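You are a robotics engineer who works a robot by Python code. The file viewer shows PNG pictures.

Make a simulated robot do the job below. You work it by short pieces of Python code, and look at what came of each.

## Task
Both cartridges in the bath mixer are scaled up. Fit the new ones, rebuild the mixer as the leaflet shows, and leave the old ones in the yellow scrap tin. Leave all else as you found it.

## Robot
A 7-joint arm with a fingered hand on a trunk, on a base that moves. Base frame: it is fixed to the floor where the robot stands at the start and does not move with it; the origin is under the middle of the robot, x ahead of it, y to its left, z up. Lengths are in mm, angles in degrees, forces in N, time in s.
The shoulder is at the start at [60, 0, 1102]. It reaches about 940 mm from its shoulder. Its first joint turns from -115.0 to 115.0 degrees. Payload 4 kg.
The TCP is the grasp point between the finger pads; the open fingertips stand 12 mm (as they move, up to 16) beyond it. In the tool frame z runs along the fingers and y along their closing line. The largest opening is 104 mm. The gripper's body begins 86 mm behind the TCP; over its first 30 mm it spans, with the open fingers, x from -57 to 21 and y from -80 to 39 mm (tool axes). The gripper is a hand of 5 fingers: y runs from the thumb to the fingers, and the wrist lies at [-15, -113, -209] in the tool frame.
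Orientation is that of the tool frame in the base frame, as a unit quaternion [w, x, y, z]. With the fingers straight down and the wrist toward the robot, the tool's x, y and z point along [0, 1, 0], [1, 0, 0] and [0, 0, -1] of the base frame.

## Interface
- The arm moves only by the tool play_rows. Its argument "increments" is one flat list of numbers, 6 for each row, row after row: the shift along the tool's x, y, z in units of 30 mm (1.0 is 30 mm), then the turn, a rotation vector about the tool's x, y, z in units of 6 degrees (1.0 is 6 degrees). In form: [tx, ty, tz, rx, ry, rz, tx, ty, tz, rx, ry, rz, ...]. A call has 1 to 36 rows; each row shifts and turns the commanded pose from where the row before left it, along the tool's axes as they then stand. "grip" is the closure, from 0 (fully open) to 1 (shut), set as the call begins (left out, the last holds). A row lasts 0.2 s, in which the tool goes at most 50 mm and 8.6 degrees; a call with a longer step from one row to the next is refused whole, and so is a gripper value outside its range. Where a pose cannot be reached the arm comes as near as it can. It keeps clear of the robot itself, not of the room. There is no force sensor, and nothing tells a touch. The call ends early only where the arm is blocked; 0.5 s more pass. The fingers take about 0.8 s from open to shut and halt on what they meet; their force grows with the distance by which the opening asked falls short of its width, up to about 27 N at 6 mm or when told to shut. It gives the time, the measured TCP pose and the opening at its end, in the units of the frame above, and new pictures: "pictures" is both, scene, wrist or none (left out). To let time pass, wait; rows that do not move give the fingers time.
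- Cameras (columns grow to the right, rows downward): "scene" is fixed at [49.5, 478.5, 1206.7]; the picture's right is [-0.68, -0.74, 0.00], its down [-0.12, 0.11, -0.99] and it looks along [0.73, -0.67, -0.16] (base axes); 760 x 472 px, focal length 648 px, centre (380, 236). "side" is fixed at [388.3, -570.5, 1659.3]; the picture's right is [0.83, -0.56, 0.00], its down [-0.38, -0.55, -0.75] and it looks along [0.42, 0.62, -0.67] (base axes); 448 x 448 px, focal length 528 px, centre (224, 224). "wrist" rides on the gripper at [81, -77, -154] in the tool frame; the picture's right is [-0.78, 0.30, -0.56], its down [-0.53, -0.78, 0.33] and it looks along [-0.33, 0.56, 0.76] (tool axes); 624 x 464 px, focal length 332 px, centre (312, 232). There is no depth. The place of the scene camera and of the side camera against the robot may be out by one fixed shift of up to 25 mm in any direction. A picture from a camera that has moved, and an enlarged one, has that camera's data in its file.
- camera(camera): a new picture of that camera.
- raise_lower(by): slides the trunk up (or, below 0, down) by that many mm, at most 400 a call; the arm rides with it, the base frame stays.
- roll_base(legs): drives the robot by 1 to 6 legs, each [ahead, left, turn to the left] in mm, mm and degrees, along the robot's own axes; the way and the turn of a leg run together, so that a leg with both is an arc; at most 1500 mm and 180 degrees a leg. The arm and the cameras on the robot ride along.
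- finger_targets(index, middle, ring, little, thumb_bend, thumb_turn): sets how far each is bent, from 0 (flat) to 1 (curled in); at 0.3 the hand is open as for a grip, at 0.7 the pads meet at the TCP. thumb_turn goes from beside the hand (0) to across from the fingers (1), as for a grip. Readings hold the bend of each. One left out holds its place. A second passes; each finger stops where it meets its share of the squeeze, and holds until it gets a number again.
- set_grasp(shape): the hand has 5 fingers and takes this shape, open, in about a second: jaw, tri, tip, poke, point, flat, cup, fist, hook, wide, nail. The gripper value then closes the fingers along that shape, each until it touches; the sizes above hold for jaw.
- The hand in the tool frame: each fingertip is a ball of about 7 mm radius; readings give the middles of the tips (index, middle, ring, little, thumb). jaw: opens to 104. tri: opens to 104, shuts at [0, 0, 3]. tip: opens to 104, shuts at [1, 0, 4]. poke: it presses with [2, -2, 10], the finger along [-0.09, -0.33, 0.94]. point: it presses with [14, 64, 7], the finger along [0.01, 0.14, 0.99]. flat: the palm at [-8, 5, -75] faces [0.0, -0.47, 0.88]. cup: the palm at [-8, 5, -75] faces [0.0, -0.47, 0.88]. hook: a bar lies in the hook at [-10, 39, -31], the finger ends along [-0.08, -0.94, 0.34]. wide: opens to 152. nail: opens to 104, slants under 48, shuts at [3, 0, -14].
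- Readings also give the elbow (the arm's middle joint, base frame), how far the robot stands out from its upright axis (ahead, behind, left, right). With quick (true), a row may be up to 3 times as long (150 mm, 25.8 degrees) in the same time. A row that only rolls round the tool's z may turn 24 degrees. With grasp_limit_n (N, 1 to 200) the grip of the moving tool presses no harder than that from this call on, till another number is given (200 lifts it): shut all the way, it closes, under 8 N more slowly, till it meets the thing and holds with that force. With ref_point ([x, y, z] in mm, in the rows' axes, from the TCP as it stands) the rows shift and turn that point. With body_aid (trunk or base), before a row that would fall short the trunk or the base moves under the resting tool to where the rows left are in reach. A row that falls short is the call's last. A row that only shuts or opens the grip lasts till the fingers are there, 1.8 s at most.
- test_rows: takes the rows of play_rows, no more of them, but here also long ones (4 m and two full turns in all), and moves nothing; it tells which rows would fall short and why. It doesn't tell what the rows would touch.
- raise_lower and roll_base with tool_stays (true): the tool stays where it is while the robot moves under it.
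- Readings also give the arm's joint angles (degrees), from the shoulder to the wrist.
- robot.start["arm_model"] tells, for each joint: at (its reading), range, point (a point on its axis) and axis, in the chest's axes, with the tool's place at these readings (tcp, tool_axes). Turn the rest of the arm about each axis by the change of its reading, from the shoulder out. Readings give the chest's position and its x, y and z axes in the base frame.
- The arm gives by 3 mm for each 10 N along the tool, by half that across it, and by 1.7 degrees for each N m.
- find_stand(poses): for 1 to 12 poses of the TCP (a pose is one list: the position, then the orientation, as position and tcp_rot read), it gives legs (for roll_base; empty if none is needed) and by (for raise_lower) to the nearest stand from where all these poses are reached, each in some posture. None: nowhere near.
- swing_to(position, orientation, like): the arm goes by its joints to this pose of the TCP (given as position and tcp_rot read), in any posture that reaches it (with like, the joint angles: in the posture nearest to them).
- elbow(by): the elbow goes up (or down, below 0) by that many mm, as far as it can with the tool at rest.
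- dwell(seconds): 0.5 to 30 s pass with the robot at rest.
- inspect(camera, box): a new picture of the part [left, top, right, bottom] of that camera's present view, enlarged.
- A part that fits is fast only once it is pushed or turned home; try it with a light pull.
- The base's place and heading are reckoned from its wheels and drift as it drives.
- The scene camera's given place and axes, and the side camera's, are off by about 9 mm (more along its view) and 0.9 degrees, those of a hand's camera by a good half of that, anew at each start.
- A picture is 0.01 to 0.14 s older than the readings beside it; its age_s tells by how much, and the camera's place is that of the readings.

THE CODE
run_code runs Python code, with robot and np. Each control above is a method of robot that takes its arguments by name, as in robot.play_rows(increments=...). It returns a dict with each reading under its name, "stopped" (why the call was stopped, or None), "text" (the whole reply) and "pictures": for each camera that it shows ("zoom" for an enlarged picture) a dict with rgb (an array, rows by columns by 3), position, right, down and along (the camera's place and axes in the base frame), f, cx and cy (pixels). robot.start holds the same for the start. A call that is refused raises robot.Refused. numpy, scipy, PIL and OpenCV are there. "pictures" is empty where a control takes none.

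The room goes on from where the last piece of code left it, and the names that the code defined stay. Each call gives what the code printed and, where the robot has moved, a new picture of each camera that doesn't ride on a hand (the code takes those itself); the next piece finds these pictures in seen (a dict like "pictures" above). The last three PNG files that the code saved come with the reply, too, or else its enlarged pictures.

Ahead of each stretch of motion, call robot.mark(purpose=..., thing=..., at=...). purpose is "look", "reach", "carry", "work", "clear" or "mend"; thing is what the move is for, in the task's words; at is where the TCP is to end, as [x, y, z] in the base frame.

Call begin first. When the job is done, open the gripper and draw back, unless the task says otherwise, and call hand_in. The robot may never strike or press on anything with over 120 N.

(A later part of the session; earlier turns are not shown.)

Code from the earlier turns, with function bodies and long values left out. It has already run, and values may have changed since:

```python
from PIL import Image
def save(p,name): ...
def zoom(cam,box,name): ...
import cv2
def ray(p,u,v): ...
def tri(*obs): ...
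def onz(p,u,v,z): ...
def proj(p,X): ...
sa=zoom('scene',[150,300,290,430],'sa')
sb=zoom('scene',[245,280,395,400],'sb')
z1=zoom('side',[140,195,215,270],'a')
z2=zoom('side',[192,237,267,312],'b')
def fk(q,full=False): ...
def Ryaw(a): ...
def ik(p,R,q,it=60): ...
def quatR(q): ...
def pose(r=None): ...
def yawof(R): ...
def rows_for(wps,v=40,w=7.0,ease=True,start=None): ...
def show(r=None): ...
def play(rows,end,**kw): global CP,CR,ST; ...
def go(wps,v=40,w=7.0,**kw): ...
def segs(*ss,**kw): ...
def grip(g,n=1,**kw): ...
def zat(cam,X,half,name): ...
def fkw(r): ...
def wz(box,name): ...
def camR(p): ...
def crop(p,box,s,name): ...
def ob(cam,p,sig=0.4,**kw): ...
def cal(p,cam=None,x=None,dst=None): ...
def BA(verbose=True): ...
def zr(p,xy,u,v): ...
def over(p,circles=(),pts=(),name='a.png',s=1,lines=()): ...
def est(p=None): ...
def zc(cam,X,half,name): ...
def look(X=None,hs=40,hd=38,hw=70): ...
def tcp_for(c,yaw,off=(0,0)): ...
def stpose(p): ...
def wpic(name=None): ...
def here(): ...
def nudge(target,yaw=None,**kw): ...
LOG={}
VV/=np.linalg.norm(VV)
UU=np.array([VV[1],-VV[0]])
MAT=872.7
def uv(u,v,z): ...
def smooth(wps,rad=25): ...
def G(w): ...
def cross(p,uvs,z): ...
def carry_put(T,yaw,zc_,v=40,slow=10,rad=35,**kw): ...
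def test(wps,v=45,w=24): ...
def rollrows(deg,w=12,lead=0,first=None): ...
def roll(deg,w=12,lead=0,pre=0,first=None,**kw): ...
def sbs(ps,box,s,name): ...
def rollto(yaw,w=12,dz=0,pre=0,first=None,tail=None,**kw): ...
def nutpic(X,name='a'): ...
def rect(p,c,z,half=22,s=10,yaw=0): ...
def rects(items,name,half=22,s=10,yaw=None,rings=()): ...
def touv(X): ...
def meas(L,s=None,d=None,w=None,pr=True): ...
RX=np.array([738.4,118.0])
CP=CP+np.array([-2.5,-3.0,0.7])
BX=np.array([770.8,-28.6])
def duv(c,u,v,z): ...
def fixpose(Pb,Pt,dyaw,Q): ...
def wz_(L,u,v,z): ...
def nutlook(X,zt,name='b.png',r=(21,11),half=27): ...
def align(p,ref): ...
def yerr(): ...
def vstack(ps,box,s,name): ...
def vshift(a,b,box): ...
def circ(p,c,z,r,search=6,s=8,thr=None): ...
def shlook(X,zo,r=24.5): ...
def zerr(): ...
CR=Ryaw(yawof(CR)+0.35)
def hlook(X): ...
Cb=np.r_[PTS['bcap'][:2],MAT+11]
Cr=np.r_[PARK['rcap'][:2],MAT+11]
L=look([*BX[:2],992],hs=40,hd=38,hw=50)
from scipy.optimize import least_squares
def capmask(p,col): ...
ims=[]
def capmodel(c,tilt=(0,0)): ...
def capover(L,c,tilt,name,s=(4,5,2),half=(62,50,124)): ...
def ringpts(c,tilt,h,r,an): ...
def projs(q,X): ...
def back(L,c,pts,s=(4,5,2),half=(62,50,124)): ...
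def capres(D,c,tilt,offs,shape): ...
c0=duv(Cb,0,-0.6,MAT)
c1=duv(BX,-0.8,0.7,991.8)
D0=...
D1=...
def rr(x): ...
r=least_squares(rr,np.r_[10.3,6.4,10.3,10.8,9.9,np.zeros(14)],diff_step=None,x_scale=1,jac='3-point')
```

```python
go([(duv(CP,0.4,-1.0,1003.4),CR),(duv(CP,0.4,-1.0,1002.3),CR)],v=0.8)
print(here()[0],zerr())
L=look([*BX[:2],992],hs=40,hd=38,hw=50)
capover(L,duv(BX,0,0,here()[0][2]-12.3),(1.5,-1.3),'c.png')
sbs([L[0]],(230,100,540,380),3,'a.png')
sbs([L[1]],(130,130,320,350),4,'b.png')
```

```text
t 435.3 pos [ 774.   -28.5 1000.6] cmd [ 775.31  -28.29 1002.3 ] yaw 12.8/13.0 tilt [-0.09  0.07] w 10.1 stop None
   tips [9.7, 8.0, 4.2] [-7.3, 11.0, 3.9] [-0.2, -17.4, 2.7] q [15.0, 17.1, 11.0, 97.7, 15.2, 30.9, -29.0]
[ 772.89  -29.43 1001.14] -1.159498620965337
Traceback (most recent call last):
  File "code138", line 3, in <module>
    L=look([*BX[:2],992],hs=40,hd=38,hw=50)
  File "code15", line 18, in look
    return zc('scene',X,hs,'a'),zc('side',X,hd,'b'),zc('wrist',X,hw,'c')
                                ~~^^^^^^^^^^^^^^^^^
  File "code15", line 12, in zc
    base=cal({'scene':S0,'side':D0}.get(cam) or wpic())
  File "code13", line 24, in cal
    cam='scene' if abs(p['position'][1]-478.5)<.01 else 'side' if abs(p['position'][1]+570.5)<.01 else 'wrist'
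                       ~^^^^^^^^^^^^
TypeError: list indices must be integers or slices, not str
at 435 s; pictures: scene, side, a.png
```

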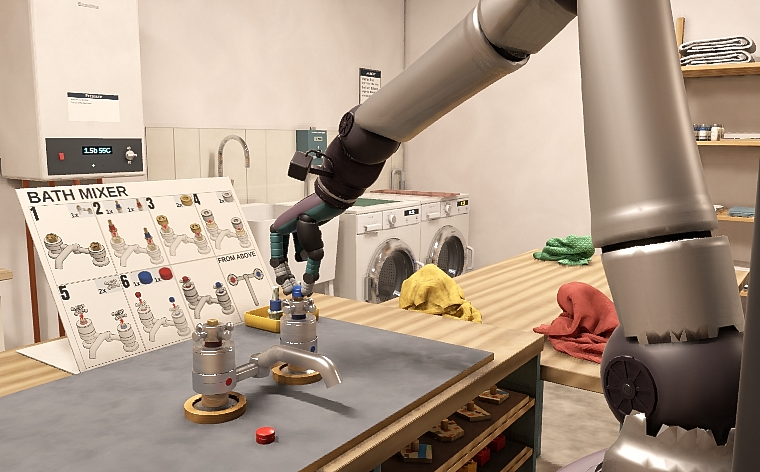

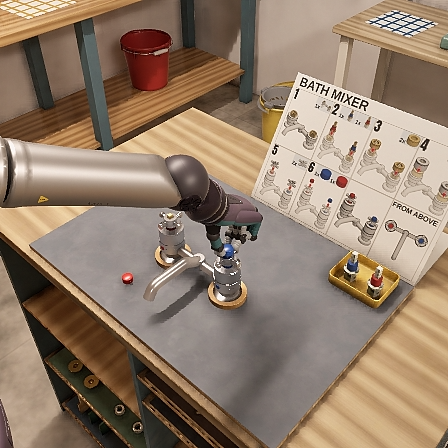

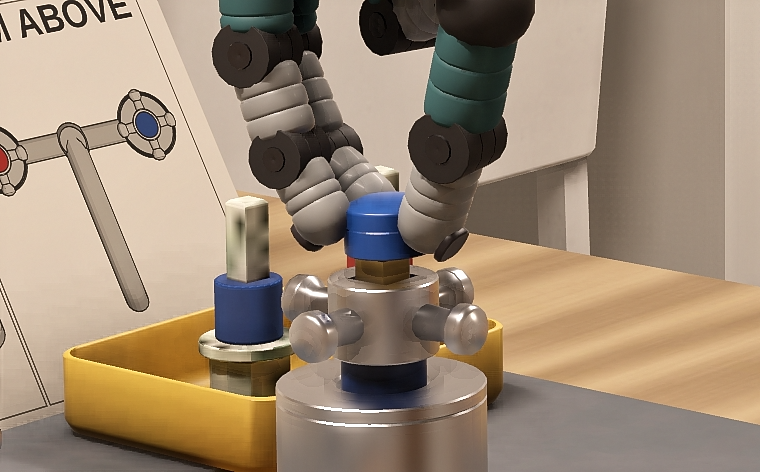

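```python
D0=seen['side']
L=look([*BX[:2],992],hs=40,hd=38,hw=50)
capover(L,duv(BX,0,0,here()[0][2]-12.3),(1.5,-1.3),'c.png')
sbs([L[0]],(230,100,540,380),3,'a.png')
sbs([L[1]],(130,130,320,350),4,'b.png')
```

```text
at 435 s; pictures: c.png, a.png, b.png
```

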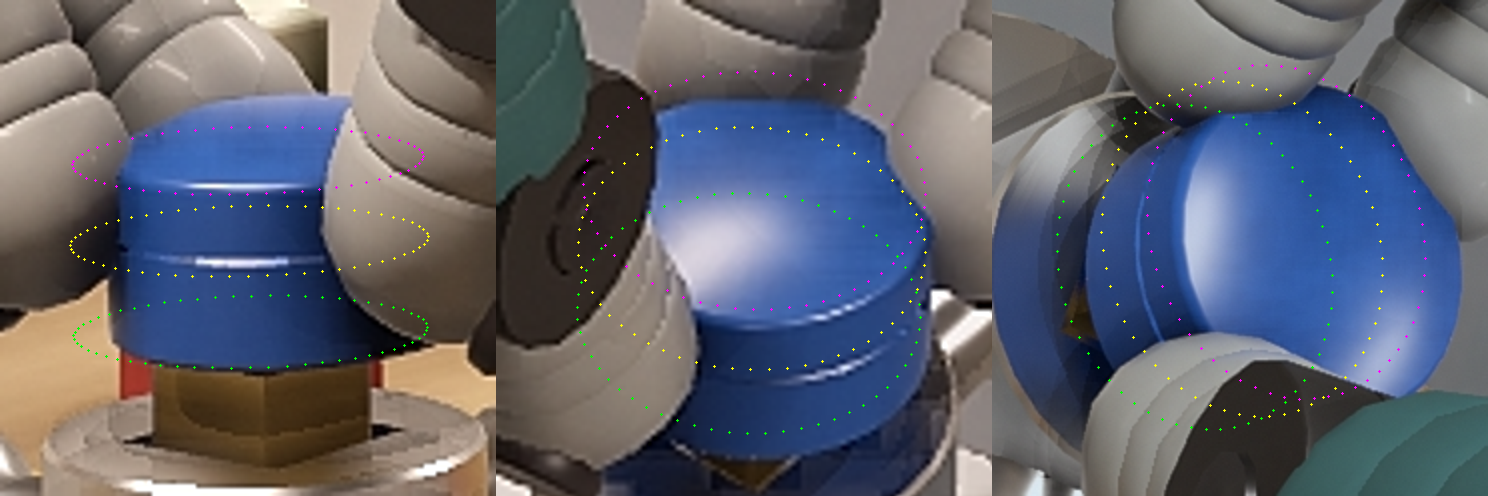

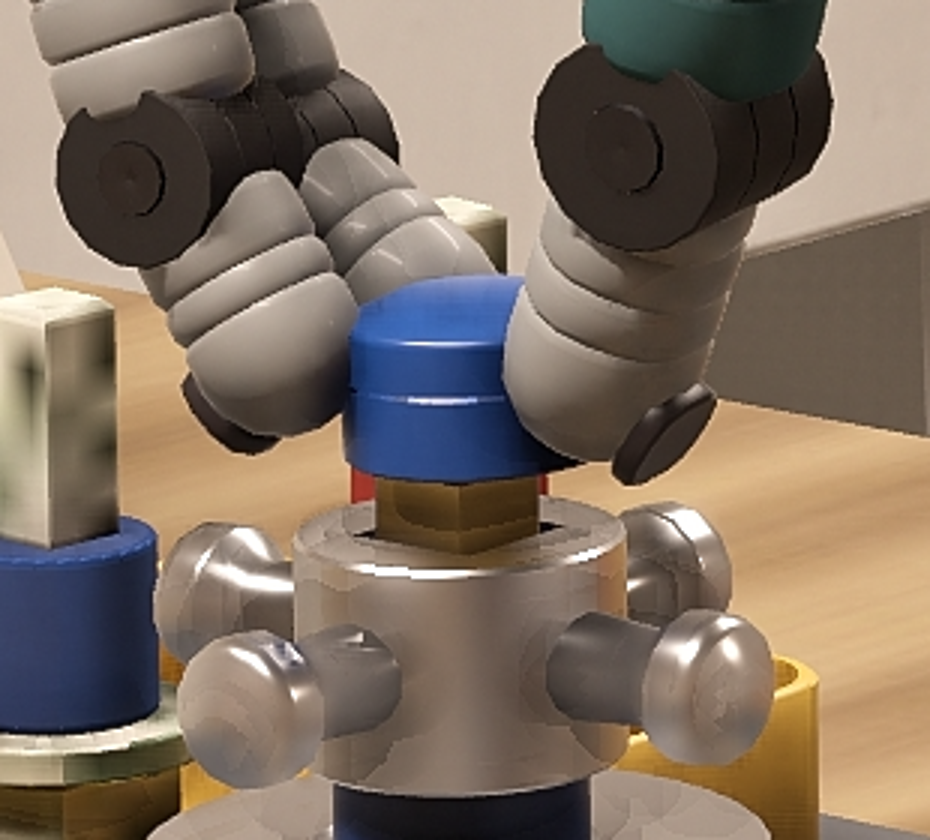

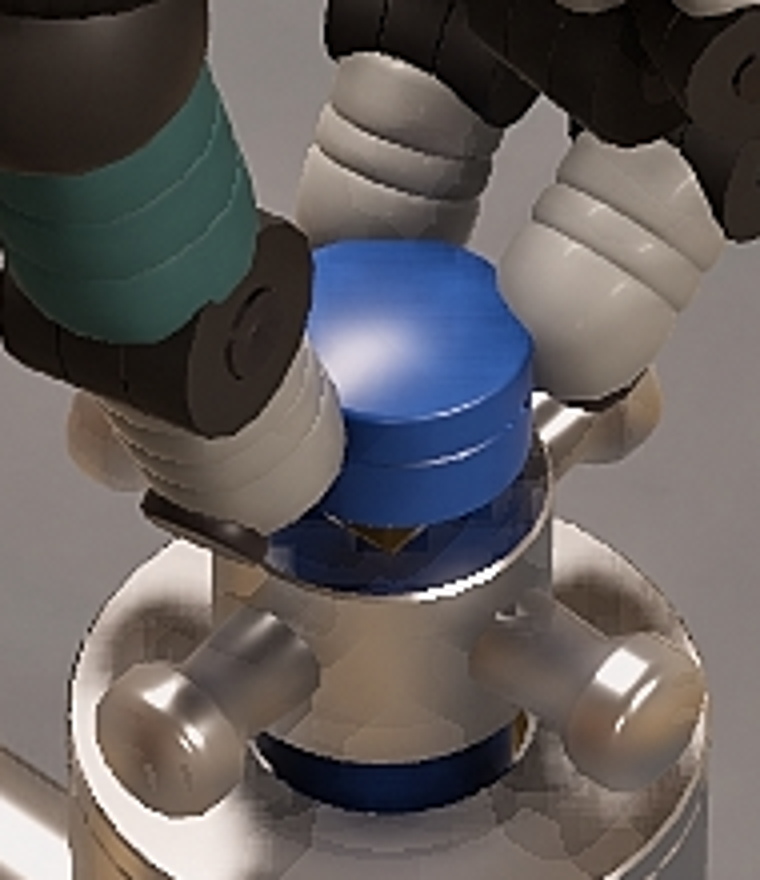

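```python
go([(duv(CP,0.1,0.8,1002.2),CR)],v=0.4)
print(here()[0],zerr())
L=look([*BX[:2],992],hs=40,hd=38,hw=50)
sbs([L[0]],(230,100,540,380),3,'a.png')
sbs([L[1]],(130,130,320,350),4,'b.png')
```

```text
t 436.4 pos [ 773.2  -27.6 1002.3] cmd [ 775.23  -27.49 1002.2 ] yaw 12.8/13.0 tilt [-0.09  0.07] w 10.1 stop None
   tips [8.9, 7.8, 4.7] [-7.3, 11.0, 3.9] [-0.2, -17.4, 2.7] q [14.8, 17.1, 11.0, 97.7, 15.0, 30.9, -28.7]
[ 772.77  -27.91 1001.87] -0.32822116419924896
at 436 s; pictures: scene, side, c.png, a.png, b.png
```

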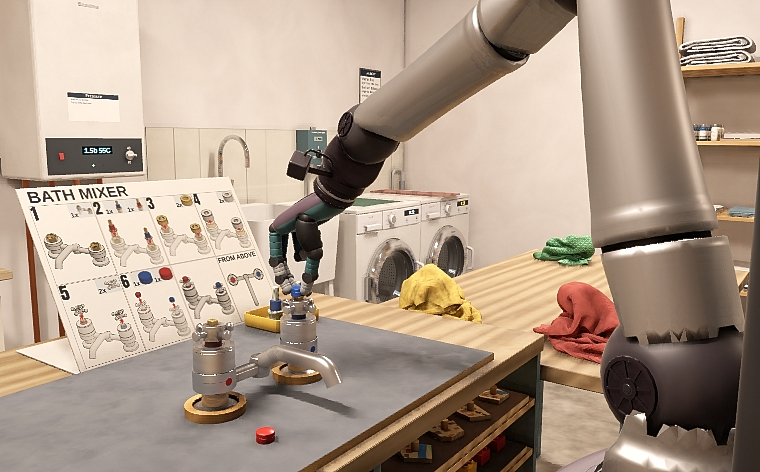

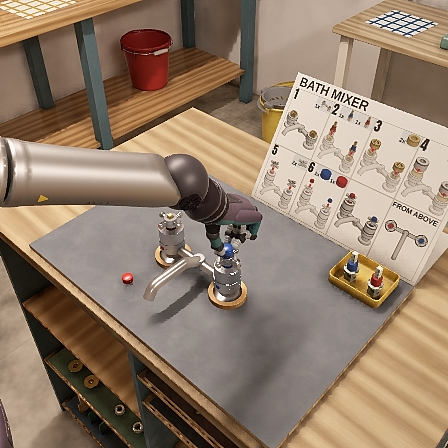

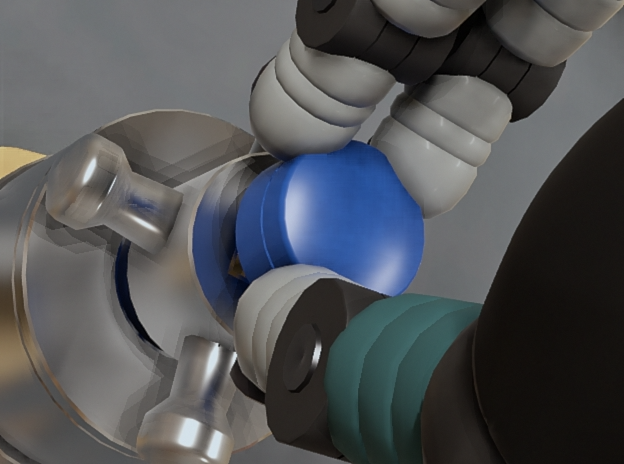

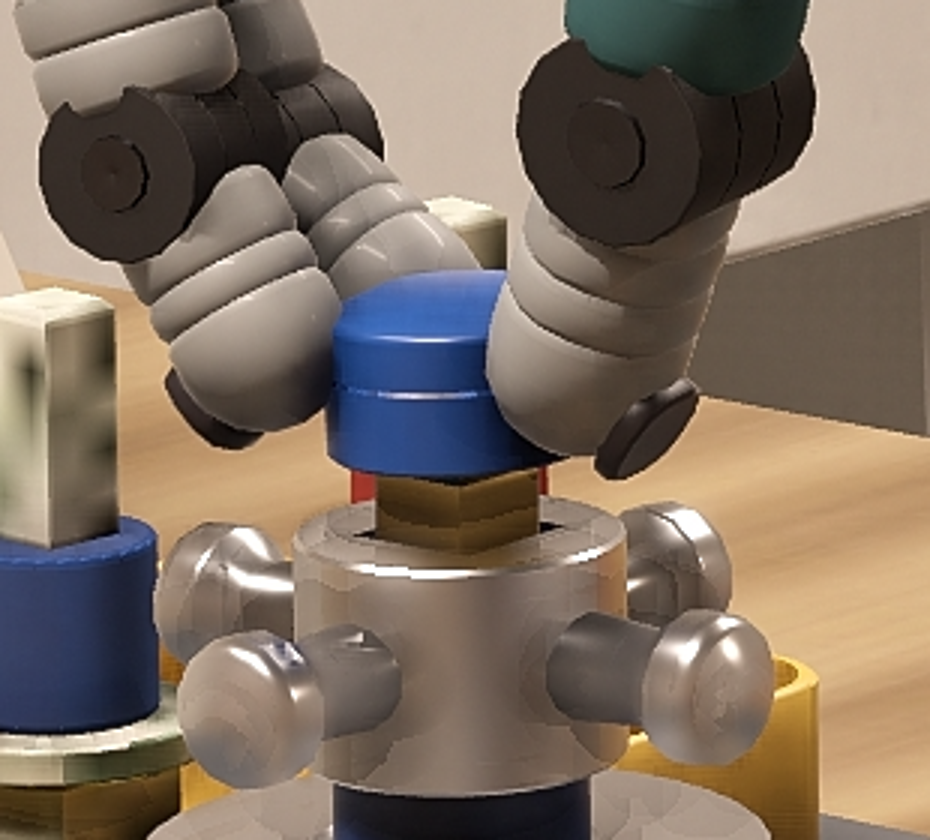

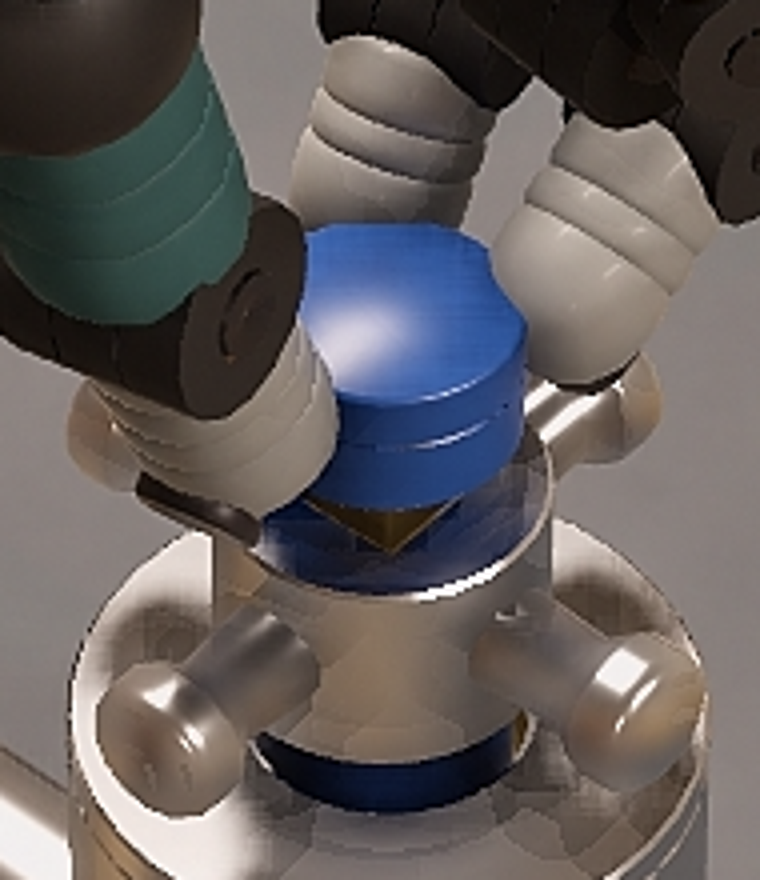

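```python
robot.mark(purpose="work",thing="blue cap (press on)",at=[772.7,-27.8,993.8])
go([(duv(CP,-0.2,0,993.0),CR)],v=2)
print(here()[0],zerr())
L=look([*BX[:2],992],hs=40,hd=38,hw=50)
sbs([L[1]],(130,130,320,350),4,'b.png')
p0=LOG['bcap_grip'][2][0]
sbs([p0,align(L[0],p0)],(270,150,500,380),3,'a.png')
```

```text
t 437.9 pos [772.7 -26.2 993.7] cmd [775.04 -27.53 993.  ] yaw 12.8/13.0 tilt [0.07 0.09] w 10.4 stop None
   tips [8.9, 7.8, 4.7] [-7.7, 9.7, 3.9] [-0.3, -17.9, 3.2] q [14.8, 17.6, 11.1, 98.4, 15.2, 29.6, -29.0]
[772.43 -27.07 994.3 ] 1.2994351702942595
at 438 s; pictures: scene, side, c.png, b.png, a.png
```

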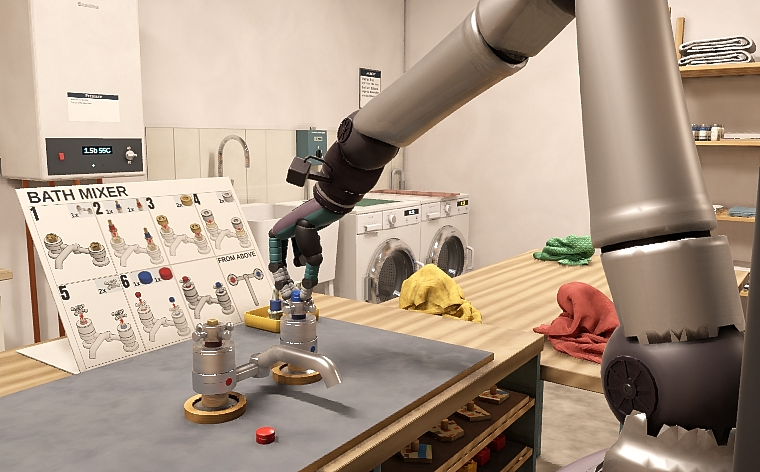

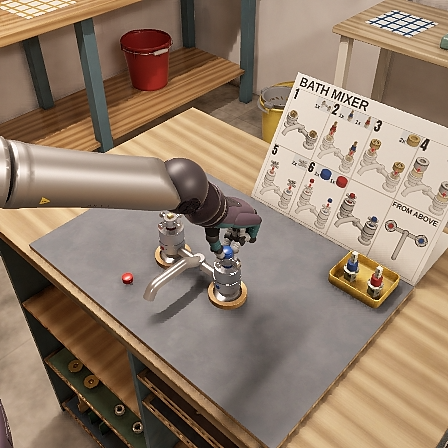

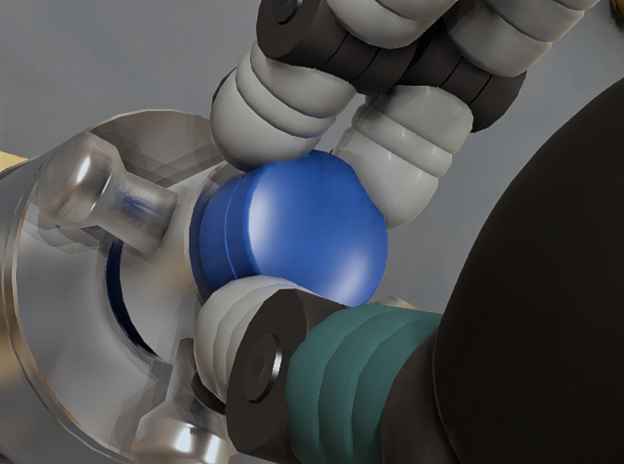

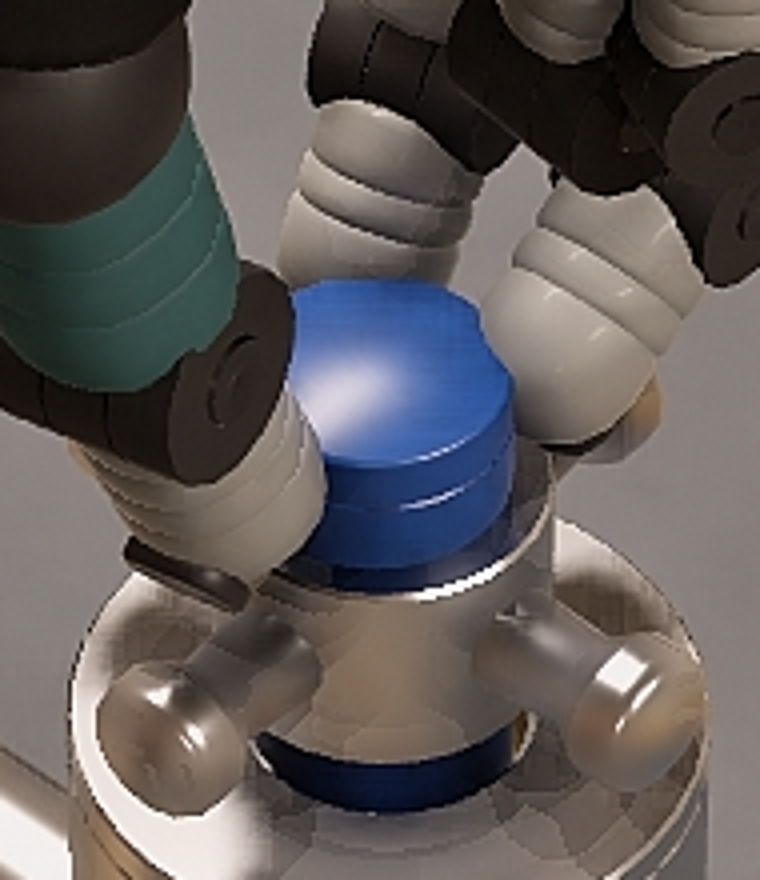

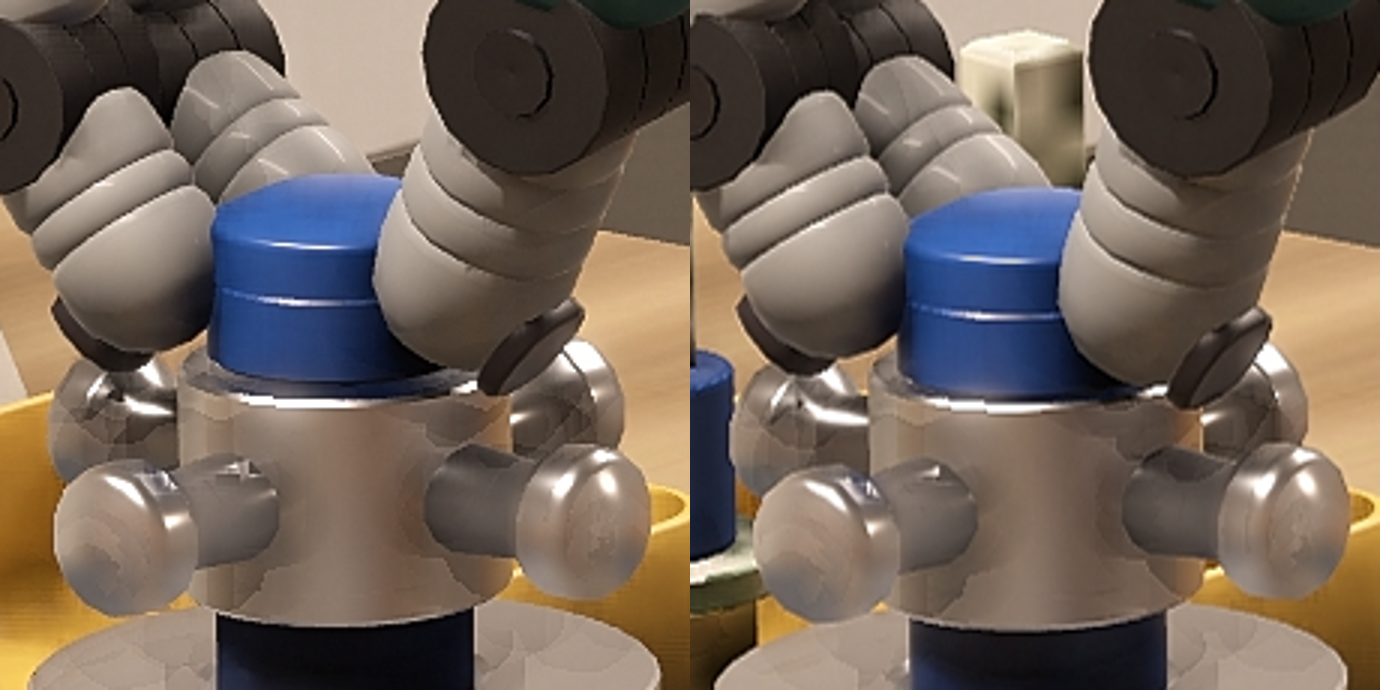

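```python
for n in ('sa','sb','z1','z2'):
    p=globals()[n];print(n,type(p),p['position'],p['f'],p['cx'],p['cy'],proj(cal(p),[*BX[:2],990]),proj(cal(p),[*RX[:2],990]))
def crop3d(p,X,half,out=480):
    q=cal(p);m=proj(q,X);k=q['f']/((np.array(X)-q['position'])@q['along']);s=out/(2*half*k)
    M=np.float32([[s,0,out/2-s*m[0]],[0,s,out/2-s*m[1]]]);return cv2.warpAffine(np.asarray(p['rgb']).astype('uint8'),M,(out,out),flags=cv2.INTER_CUBIC)
Image.fromarray(np.hstack([crop3d(globals()[n],[*BX[:2],980],26,380) for n in ('sa','sb','z1','z2')])).save('a.png')
```

```text
sa <class 'dict'> [  49.5  478.5 1206.7] 2354.2 960.9 -232.4 [662.99 -19.25] [353.37  66.9 ]
sb <class 'dict'> [  49.5  478.5 1206.7] 2550.4 616.0 -173.1 [293.26  57.81] [-42.16 151.14]
z1 <class 'dict'> [ 388.3 -570.5 1659.3] 3153.9 501.8 173.2 [522.33 334.3 ] [177.01 111.69]
z2 <class 'dict'> [ 388.3 -570.5 1659.3] 3153.9 191.1 -77.7 [211.63  83.4 ] [-133.69 -139.21]
at 438 s; pictures: a.png
```

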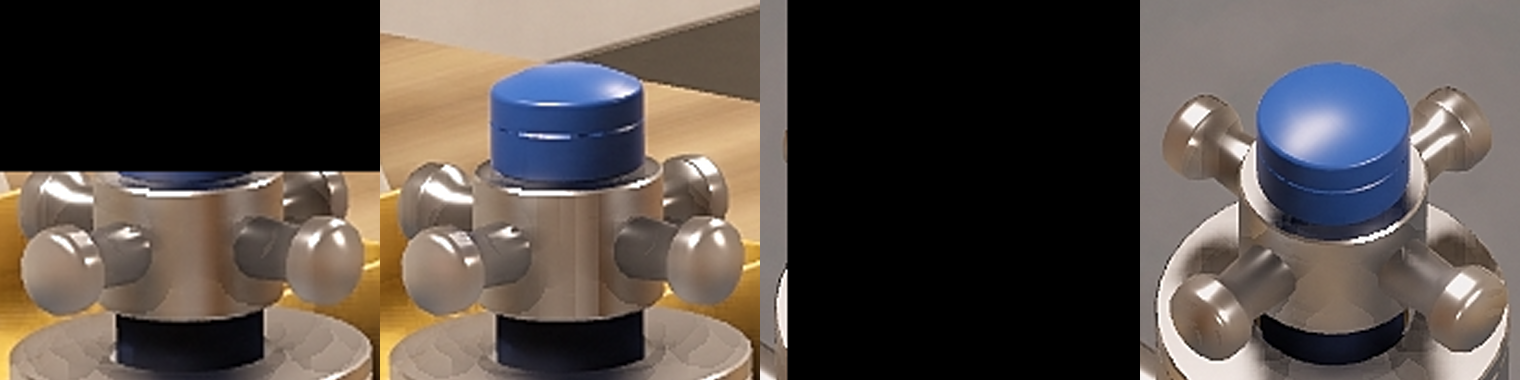

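```python
X=[*BX[:2],982]
Image.fromarray(np.hstack([crop3d(sb,X,20,700),crop3d(L[0],X,20,700)])).save('a.png')
```

```text
at 438 s; pictures: a.png
```

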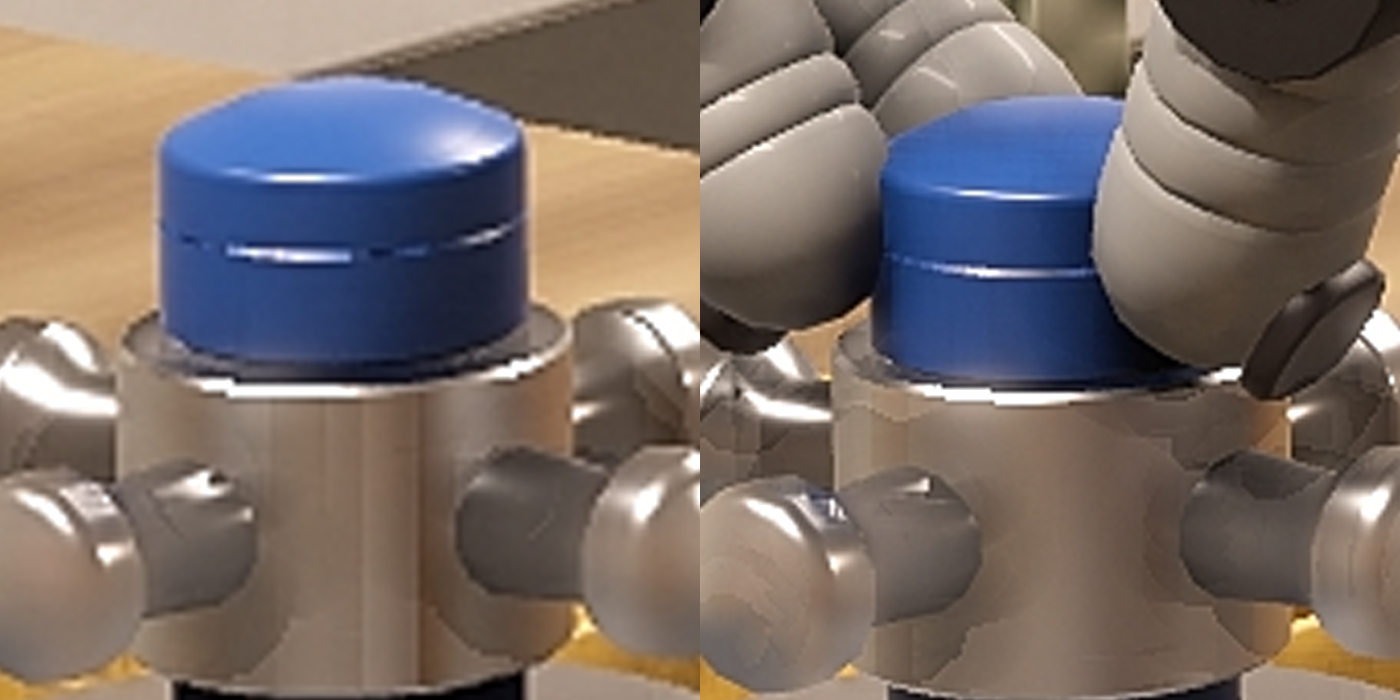

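```python
LOG['bcap_in']=(here(),CP.copy(),L)
robot.mark(purpose="clear",thing="blue cap",at=[773,-27,1022])
grip(G(40))
p=zc('scene',[*BX[:2],985],40,'a')
Image.fromarray(np.hstack([crop3d(sb,X,20,700),crop3d(p,X,20,700)])).save('a.png')
Tc=np.array([633.8,115.0,884.8])
robot.mark(purpose="reach",thing="red cap",at=[632.3,115.0,884.6])
w=[(np.r_[CP[:2],1028],13),(np.r_[Tc[:2]+[8,-10],1012],13),(np.r_[Tc[:2],950],13),(Tc+[0,0,18],13)]
go(smooth(w,24),v=34)
print(here()[0])
L=zc('scene',Cr,45,'b'),None,zc('wrist',Cr,50,'c')
rects([(L[2],Cr,MAT+10)],'c.png',half=31,s=8,rings=[10.4])
p=zc('scene',[*BX[:2],985],40,'d')
Image.fromarray(np.hstack([crop3d(sb,X,20,700),crop3d(p,X,20,700)])).save('d.png')
```

```text
t 439.5 pos [773.6 -25.7 991.7] cmd [775.04 -27.53 993.  ] yaw 12.8/13.0 tilt [-0.09  0.07] w 41.3 stop None
   tips [9.1, 26.9, 3.8] [-8.3, 28.1, 4.2] [0.7, -28.3, 3.7] q [14.8, 17.7, 11.2, 98.5, 15.2, 29.5, -29.0]
t 443.3 pos [632.  117.1 905.8] cmd [633.8 115.  902.8] yaw 13.4/13.0 tilt [-0.25  0.05] w 41.3 stop None
   tips [9.1, 26.9, 3.8] [-8.3, 28.1, 4.2] [0.7, -28.3, 3.7] q [-9.8, 8.9, 10.8, 127.4, -38.1, 9.0, 42.4]
[632.3  116.97 905.22]
at 443 s; pictures: scene, side, b.png, c.png, d.png
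```

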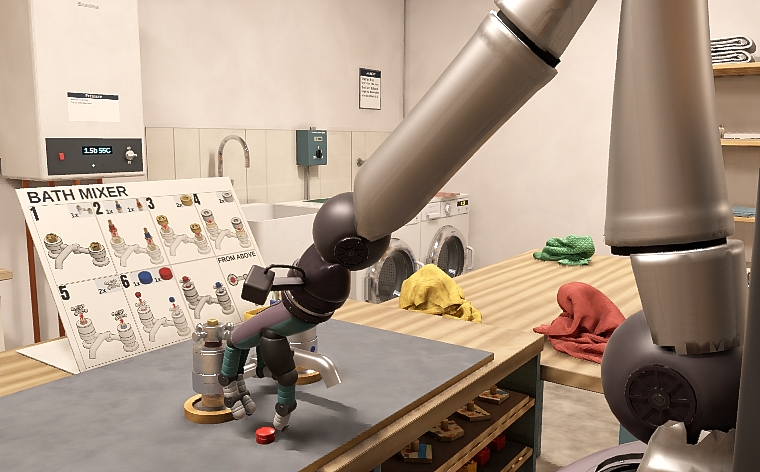

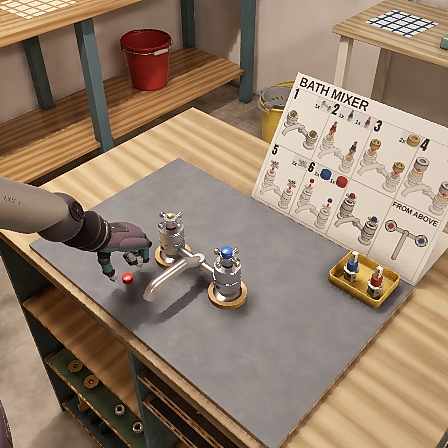

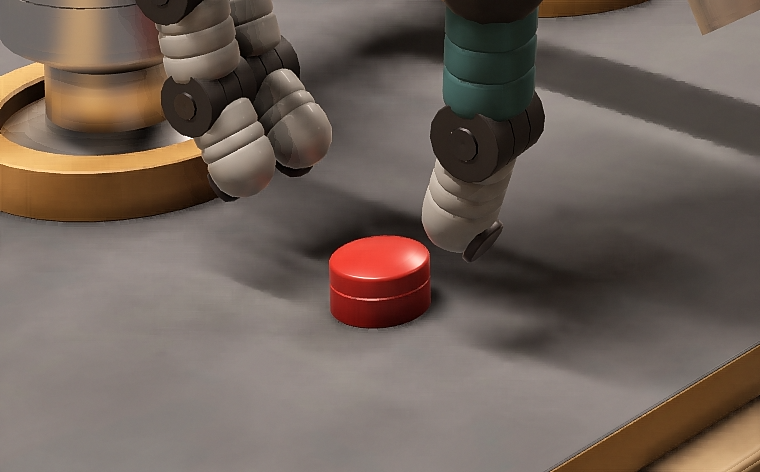

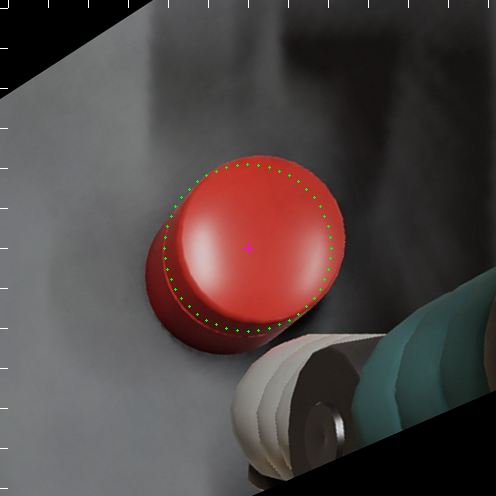

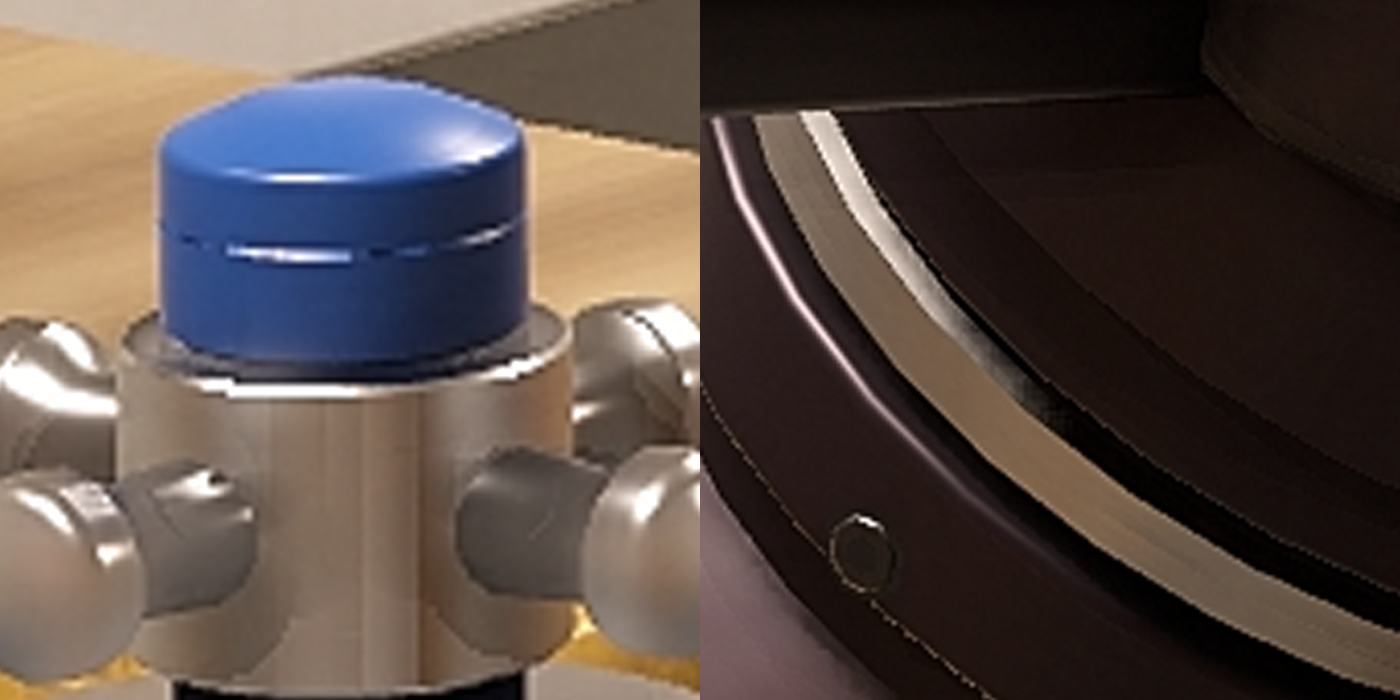

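```python
print(here()[0],CP)
p=zc('side',[*BX[:2],985],38,'b')
Image.fromarray(np.hstack([crop3d(z2,X,26,600),crop3d(p,X,26,600)])).save('b.png')
p=zc('side',CP+[0,0,30],80,'c')
```

```text
[632.3  116.97 905.22] [633.8 115.  902.8]
at 443 s; pictures: b.png, c.png
```

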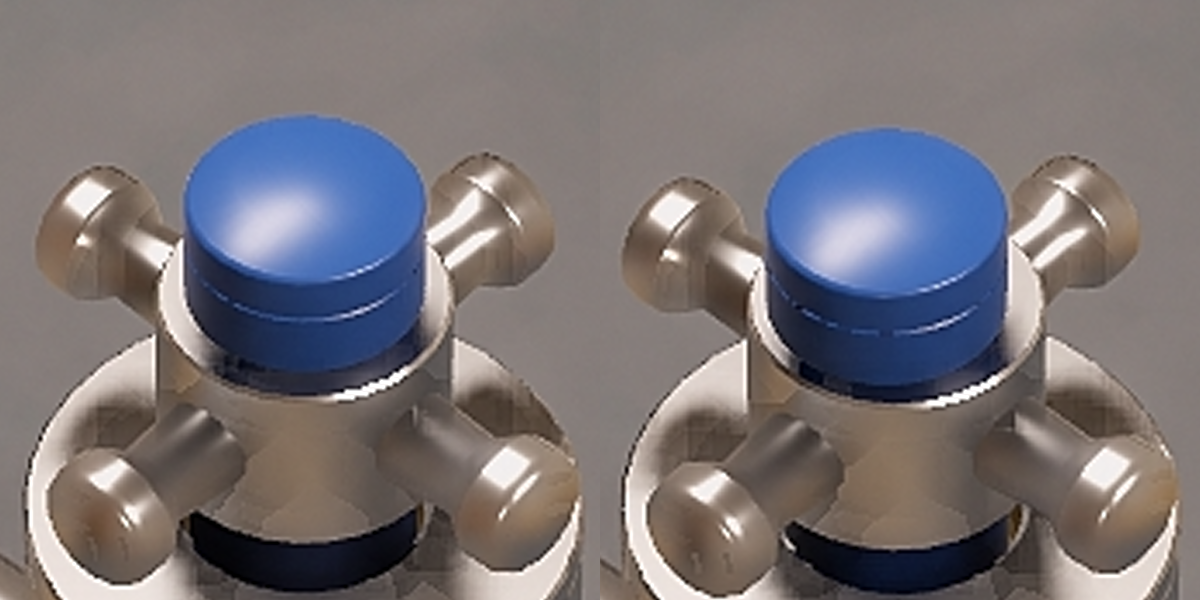

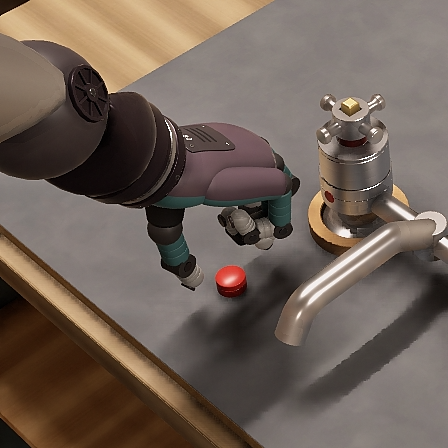

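```python
go([(np.array([633.6,114.4,884.6]),13)],v=9)
t=here()[0];print(t)
if abs(t[2]-884.6)<1.3 and np.linalg.norm(t[:2]-[632.4,115.0])<2.2:
    grip(1.0,grasp_limit_n=10)
print(here()[0])
L=look(Cr,hs=40,hd=38,hw=50);LOG['rcap_grip2']=(here(),CP.copy(),L)
rects([(L[2],Cr,MAT+10)],'c.png',half=31,s=8,rings=[10.4])
```

```text
t 444.5 pos [631.9 115.9 885.9] cmd [633.6 114.4 884.6] yaw 13.4/13.0 tilt [-0.25  0.05] w 41.3 stop None
   tips [9.1, 26.9, 3.8] [-8.3, 28.1, 4.2] [0.7, -28.3, 3.7] q [-20.9, 11.7, -1.3, 128.5, -48.5, 4.6, 53.6]
[632.09 115.4  885.63]
t 446.1 pos [632.1 116.  886.1] cmd [633.6 114.4 884.6] yaw 13.4/13.0 tilt [-0.09  0.07] w 14.3 stop None
   tips [8.2, 12.2, 3.2] [-8.2, 14.9, 3.8] [-0.4, -14.5, 3.8] q [-20.9, 11.7, -1.3, 128.5, -48.5, 4.6, 53.6]
[632.18 115.45 885.78]
at 446 s; pictures: scene, side, a.png, b.png, c.png
```

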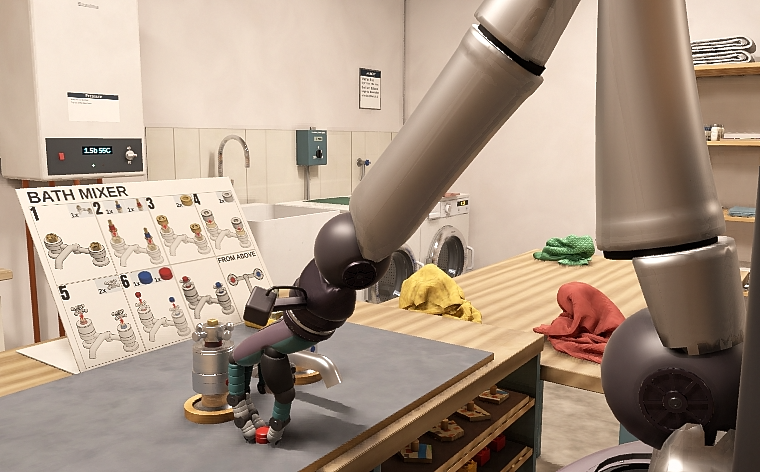

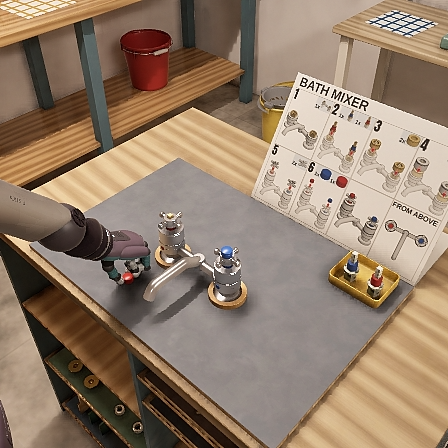

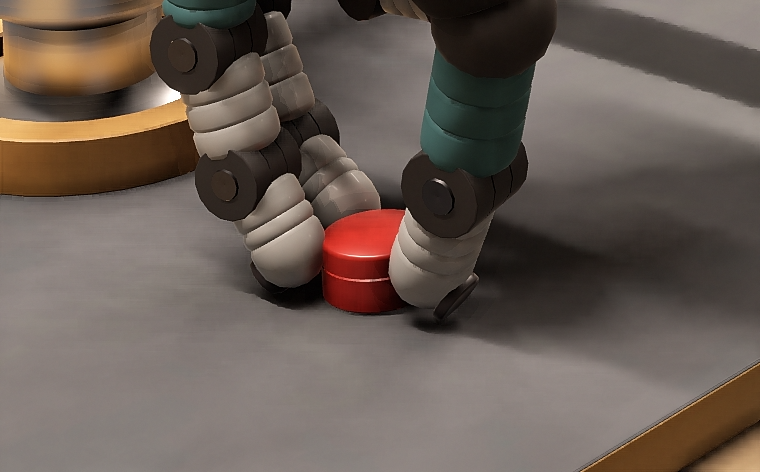

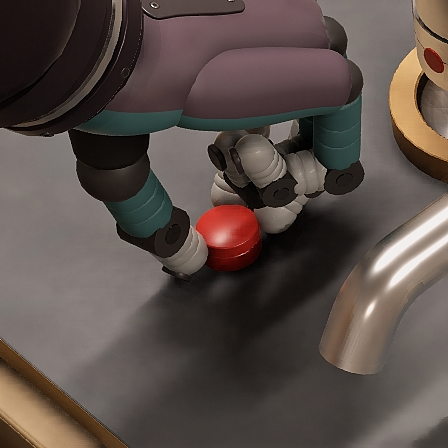

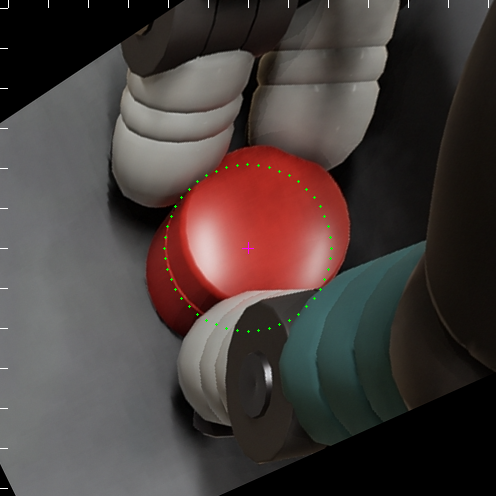

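```python
T=np.array([739.8,119.3,1004.3])
robot.mark(purpose="carry",thing="red cap",at=[737.7,119.5,994.3])
w=[(np.r_[CP[:2],960],13),(np.r_[CP[:2]+[22,1],1022],13),(np.r_[T[:2],1022],13),(T+[0,0,7],13)]
segs((smooth(w,28),30),([(T,13)],3))
print(here()[0])
L=look([*RX[:2],992],hs=40,hd=38,hw=50)
capover(L,duv(RX,0,0,here()[0][2]-12.8),(0,0),'c.png')
sbs([L[0]],(230,100,540,380),3,'a.png')
sbs([L[1]],(130,130,320,350),4,'b.png')
```

```text
t 449.9 pos [ 737.4  119.3 1003.7] cmd [ 739.8  119.3 1004.3] yaw 12.9/13.0 tilt [-0.23 -0.11] w 12.4 stop None
   tips [8.2, 12.2, 3.2] [-9.1, 13.6, 3.4] [-0.4, -14.5, 3.8] q [2.1, 13.9, 20.3, 101.9, -13.9, 28.9, 13.2]
[ 737.17  119.57 1003.93]
at 450 s; pictures: scene, side, c.png, a.png, b.png
```

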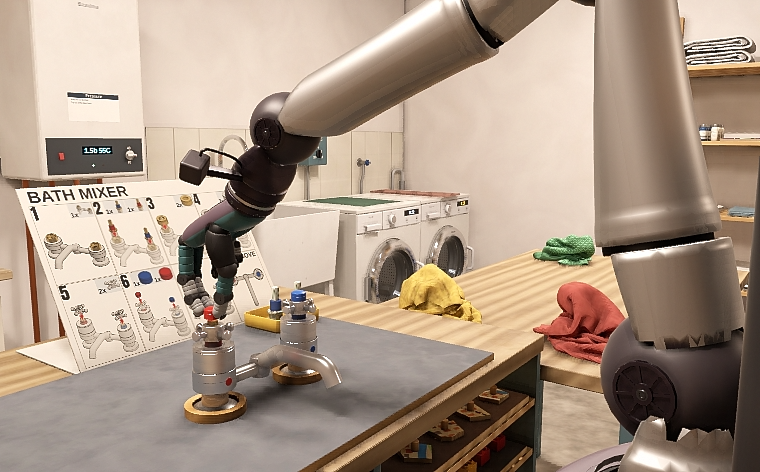

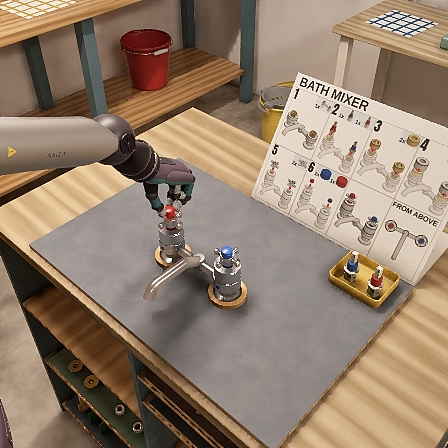

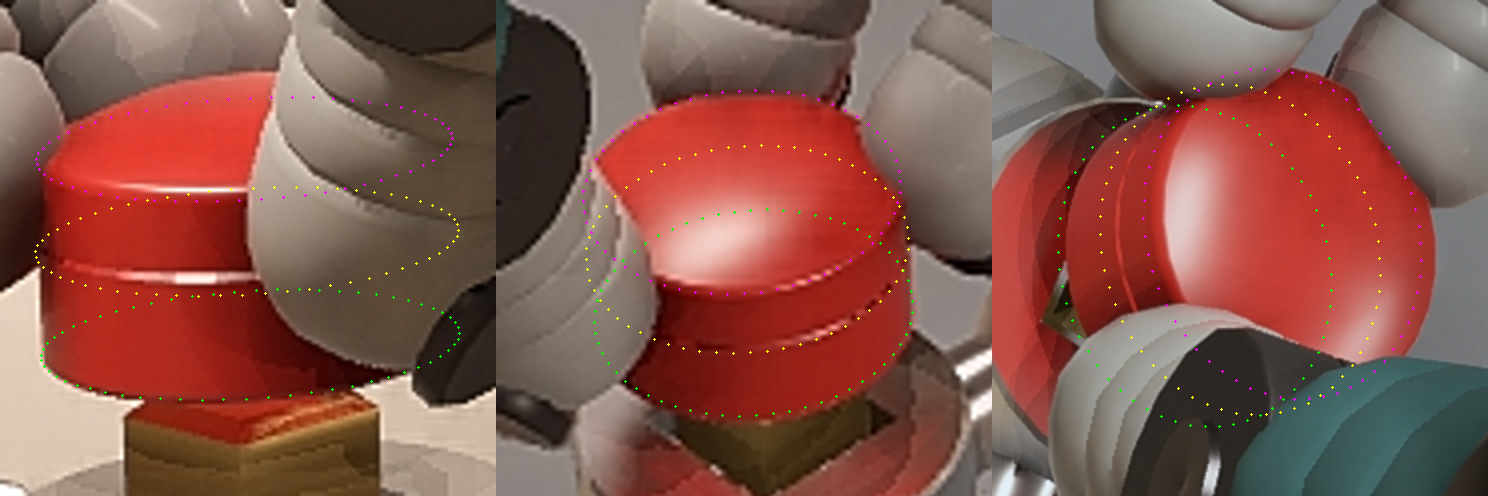

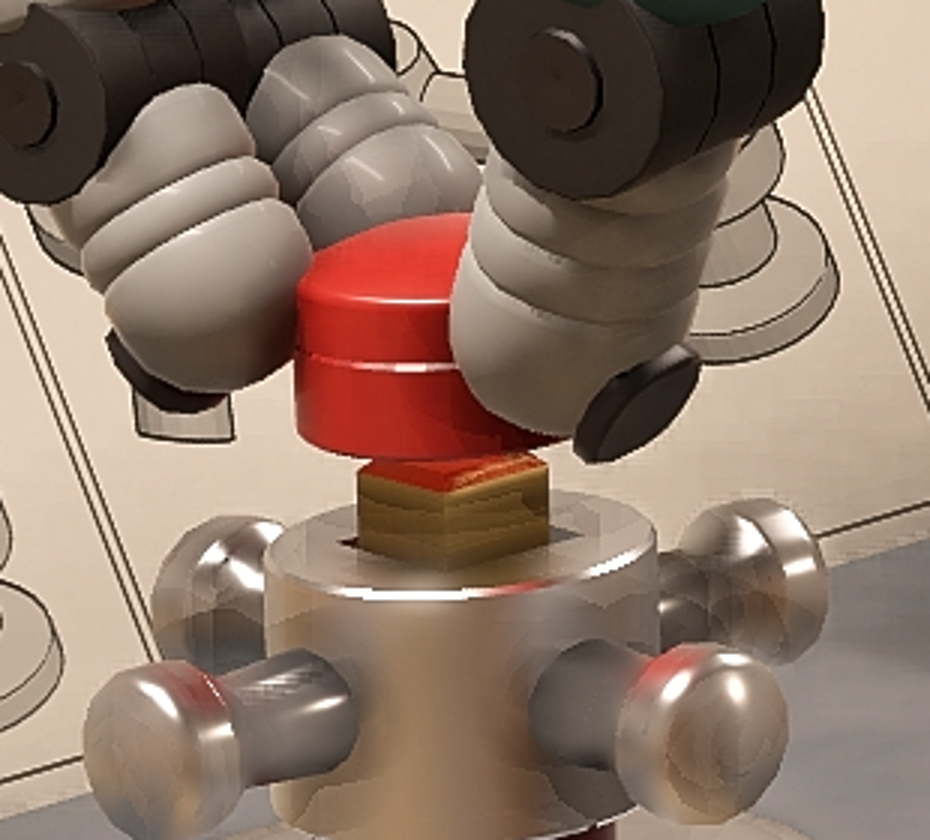

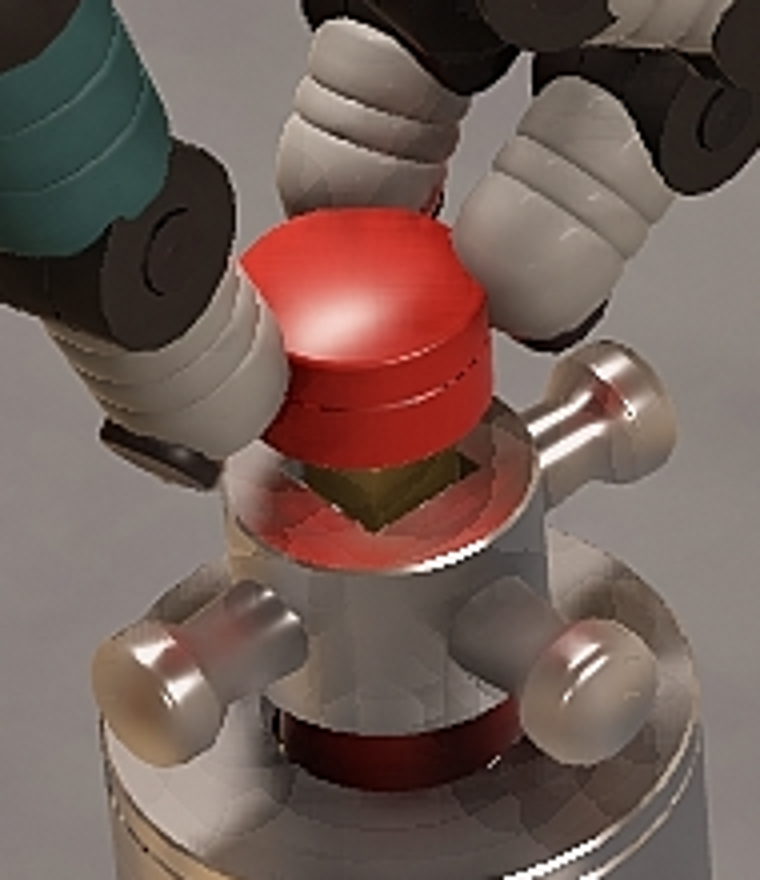

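```python
robot.mark(purpose="work",thing="red cap (press on)",at=[737.6,119.2,994.3])
go([(duv(CP,0.2,-0.3,1002.5),CR),(duv(CP,0.2,-0.3,992.8),CR)],v=2)
print(here()[0],zerr())
L=look([*RX[:2],992],hs=40,hd=38,hw=50)
XR=[*RX[:2],982]
Image.fromarray(np.hstack([crop3d(sa,XR,20,700),crop3d(L[0],XR,20,700)])).save('a.png')
Image.fromarray(np.hstack([crop3d(z1,XR,26,600),crop3d(L[1],XR,26,600)])).save('b.png')
```

```text
t 451.8 pos [737.3 119.2 993.8] cmd [740.06 119.05 992.8 ] yaw 12.9/13.0 tilt [-0.23 -0.11] w 12.9 stop None
   tips [7.6, 11.5, 4.5] [-9.5, 15.0, 2.5] [-0.4, -14.5, 3.8] q [1.8, 14.6, 19.8, 102.7, -14.7, 27.1, 13.7]
[738.13 119.08 994.68] 1.884228380223135
at 452 s; pictures: scene, side, c.png, a.png, b.png
```

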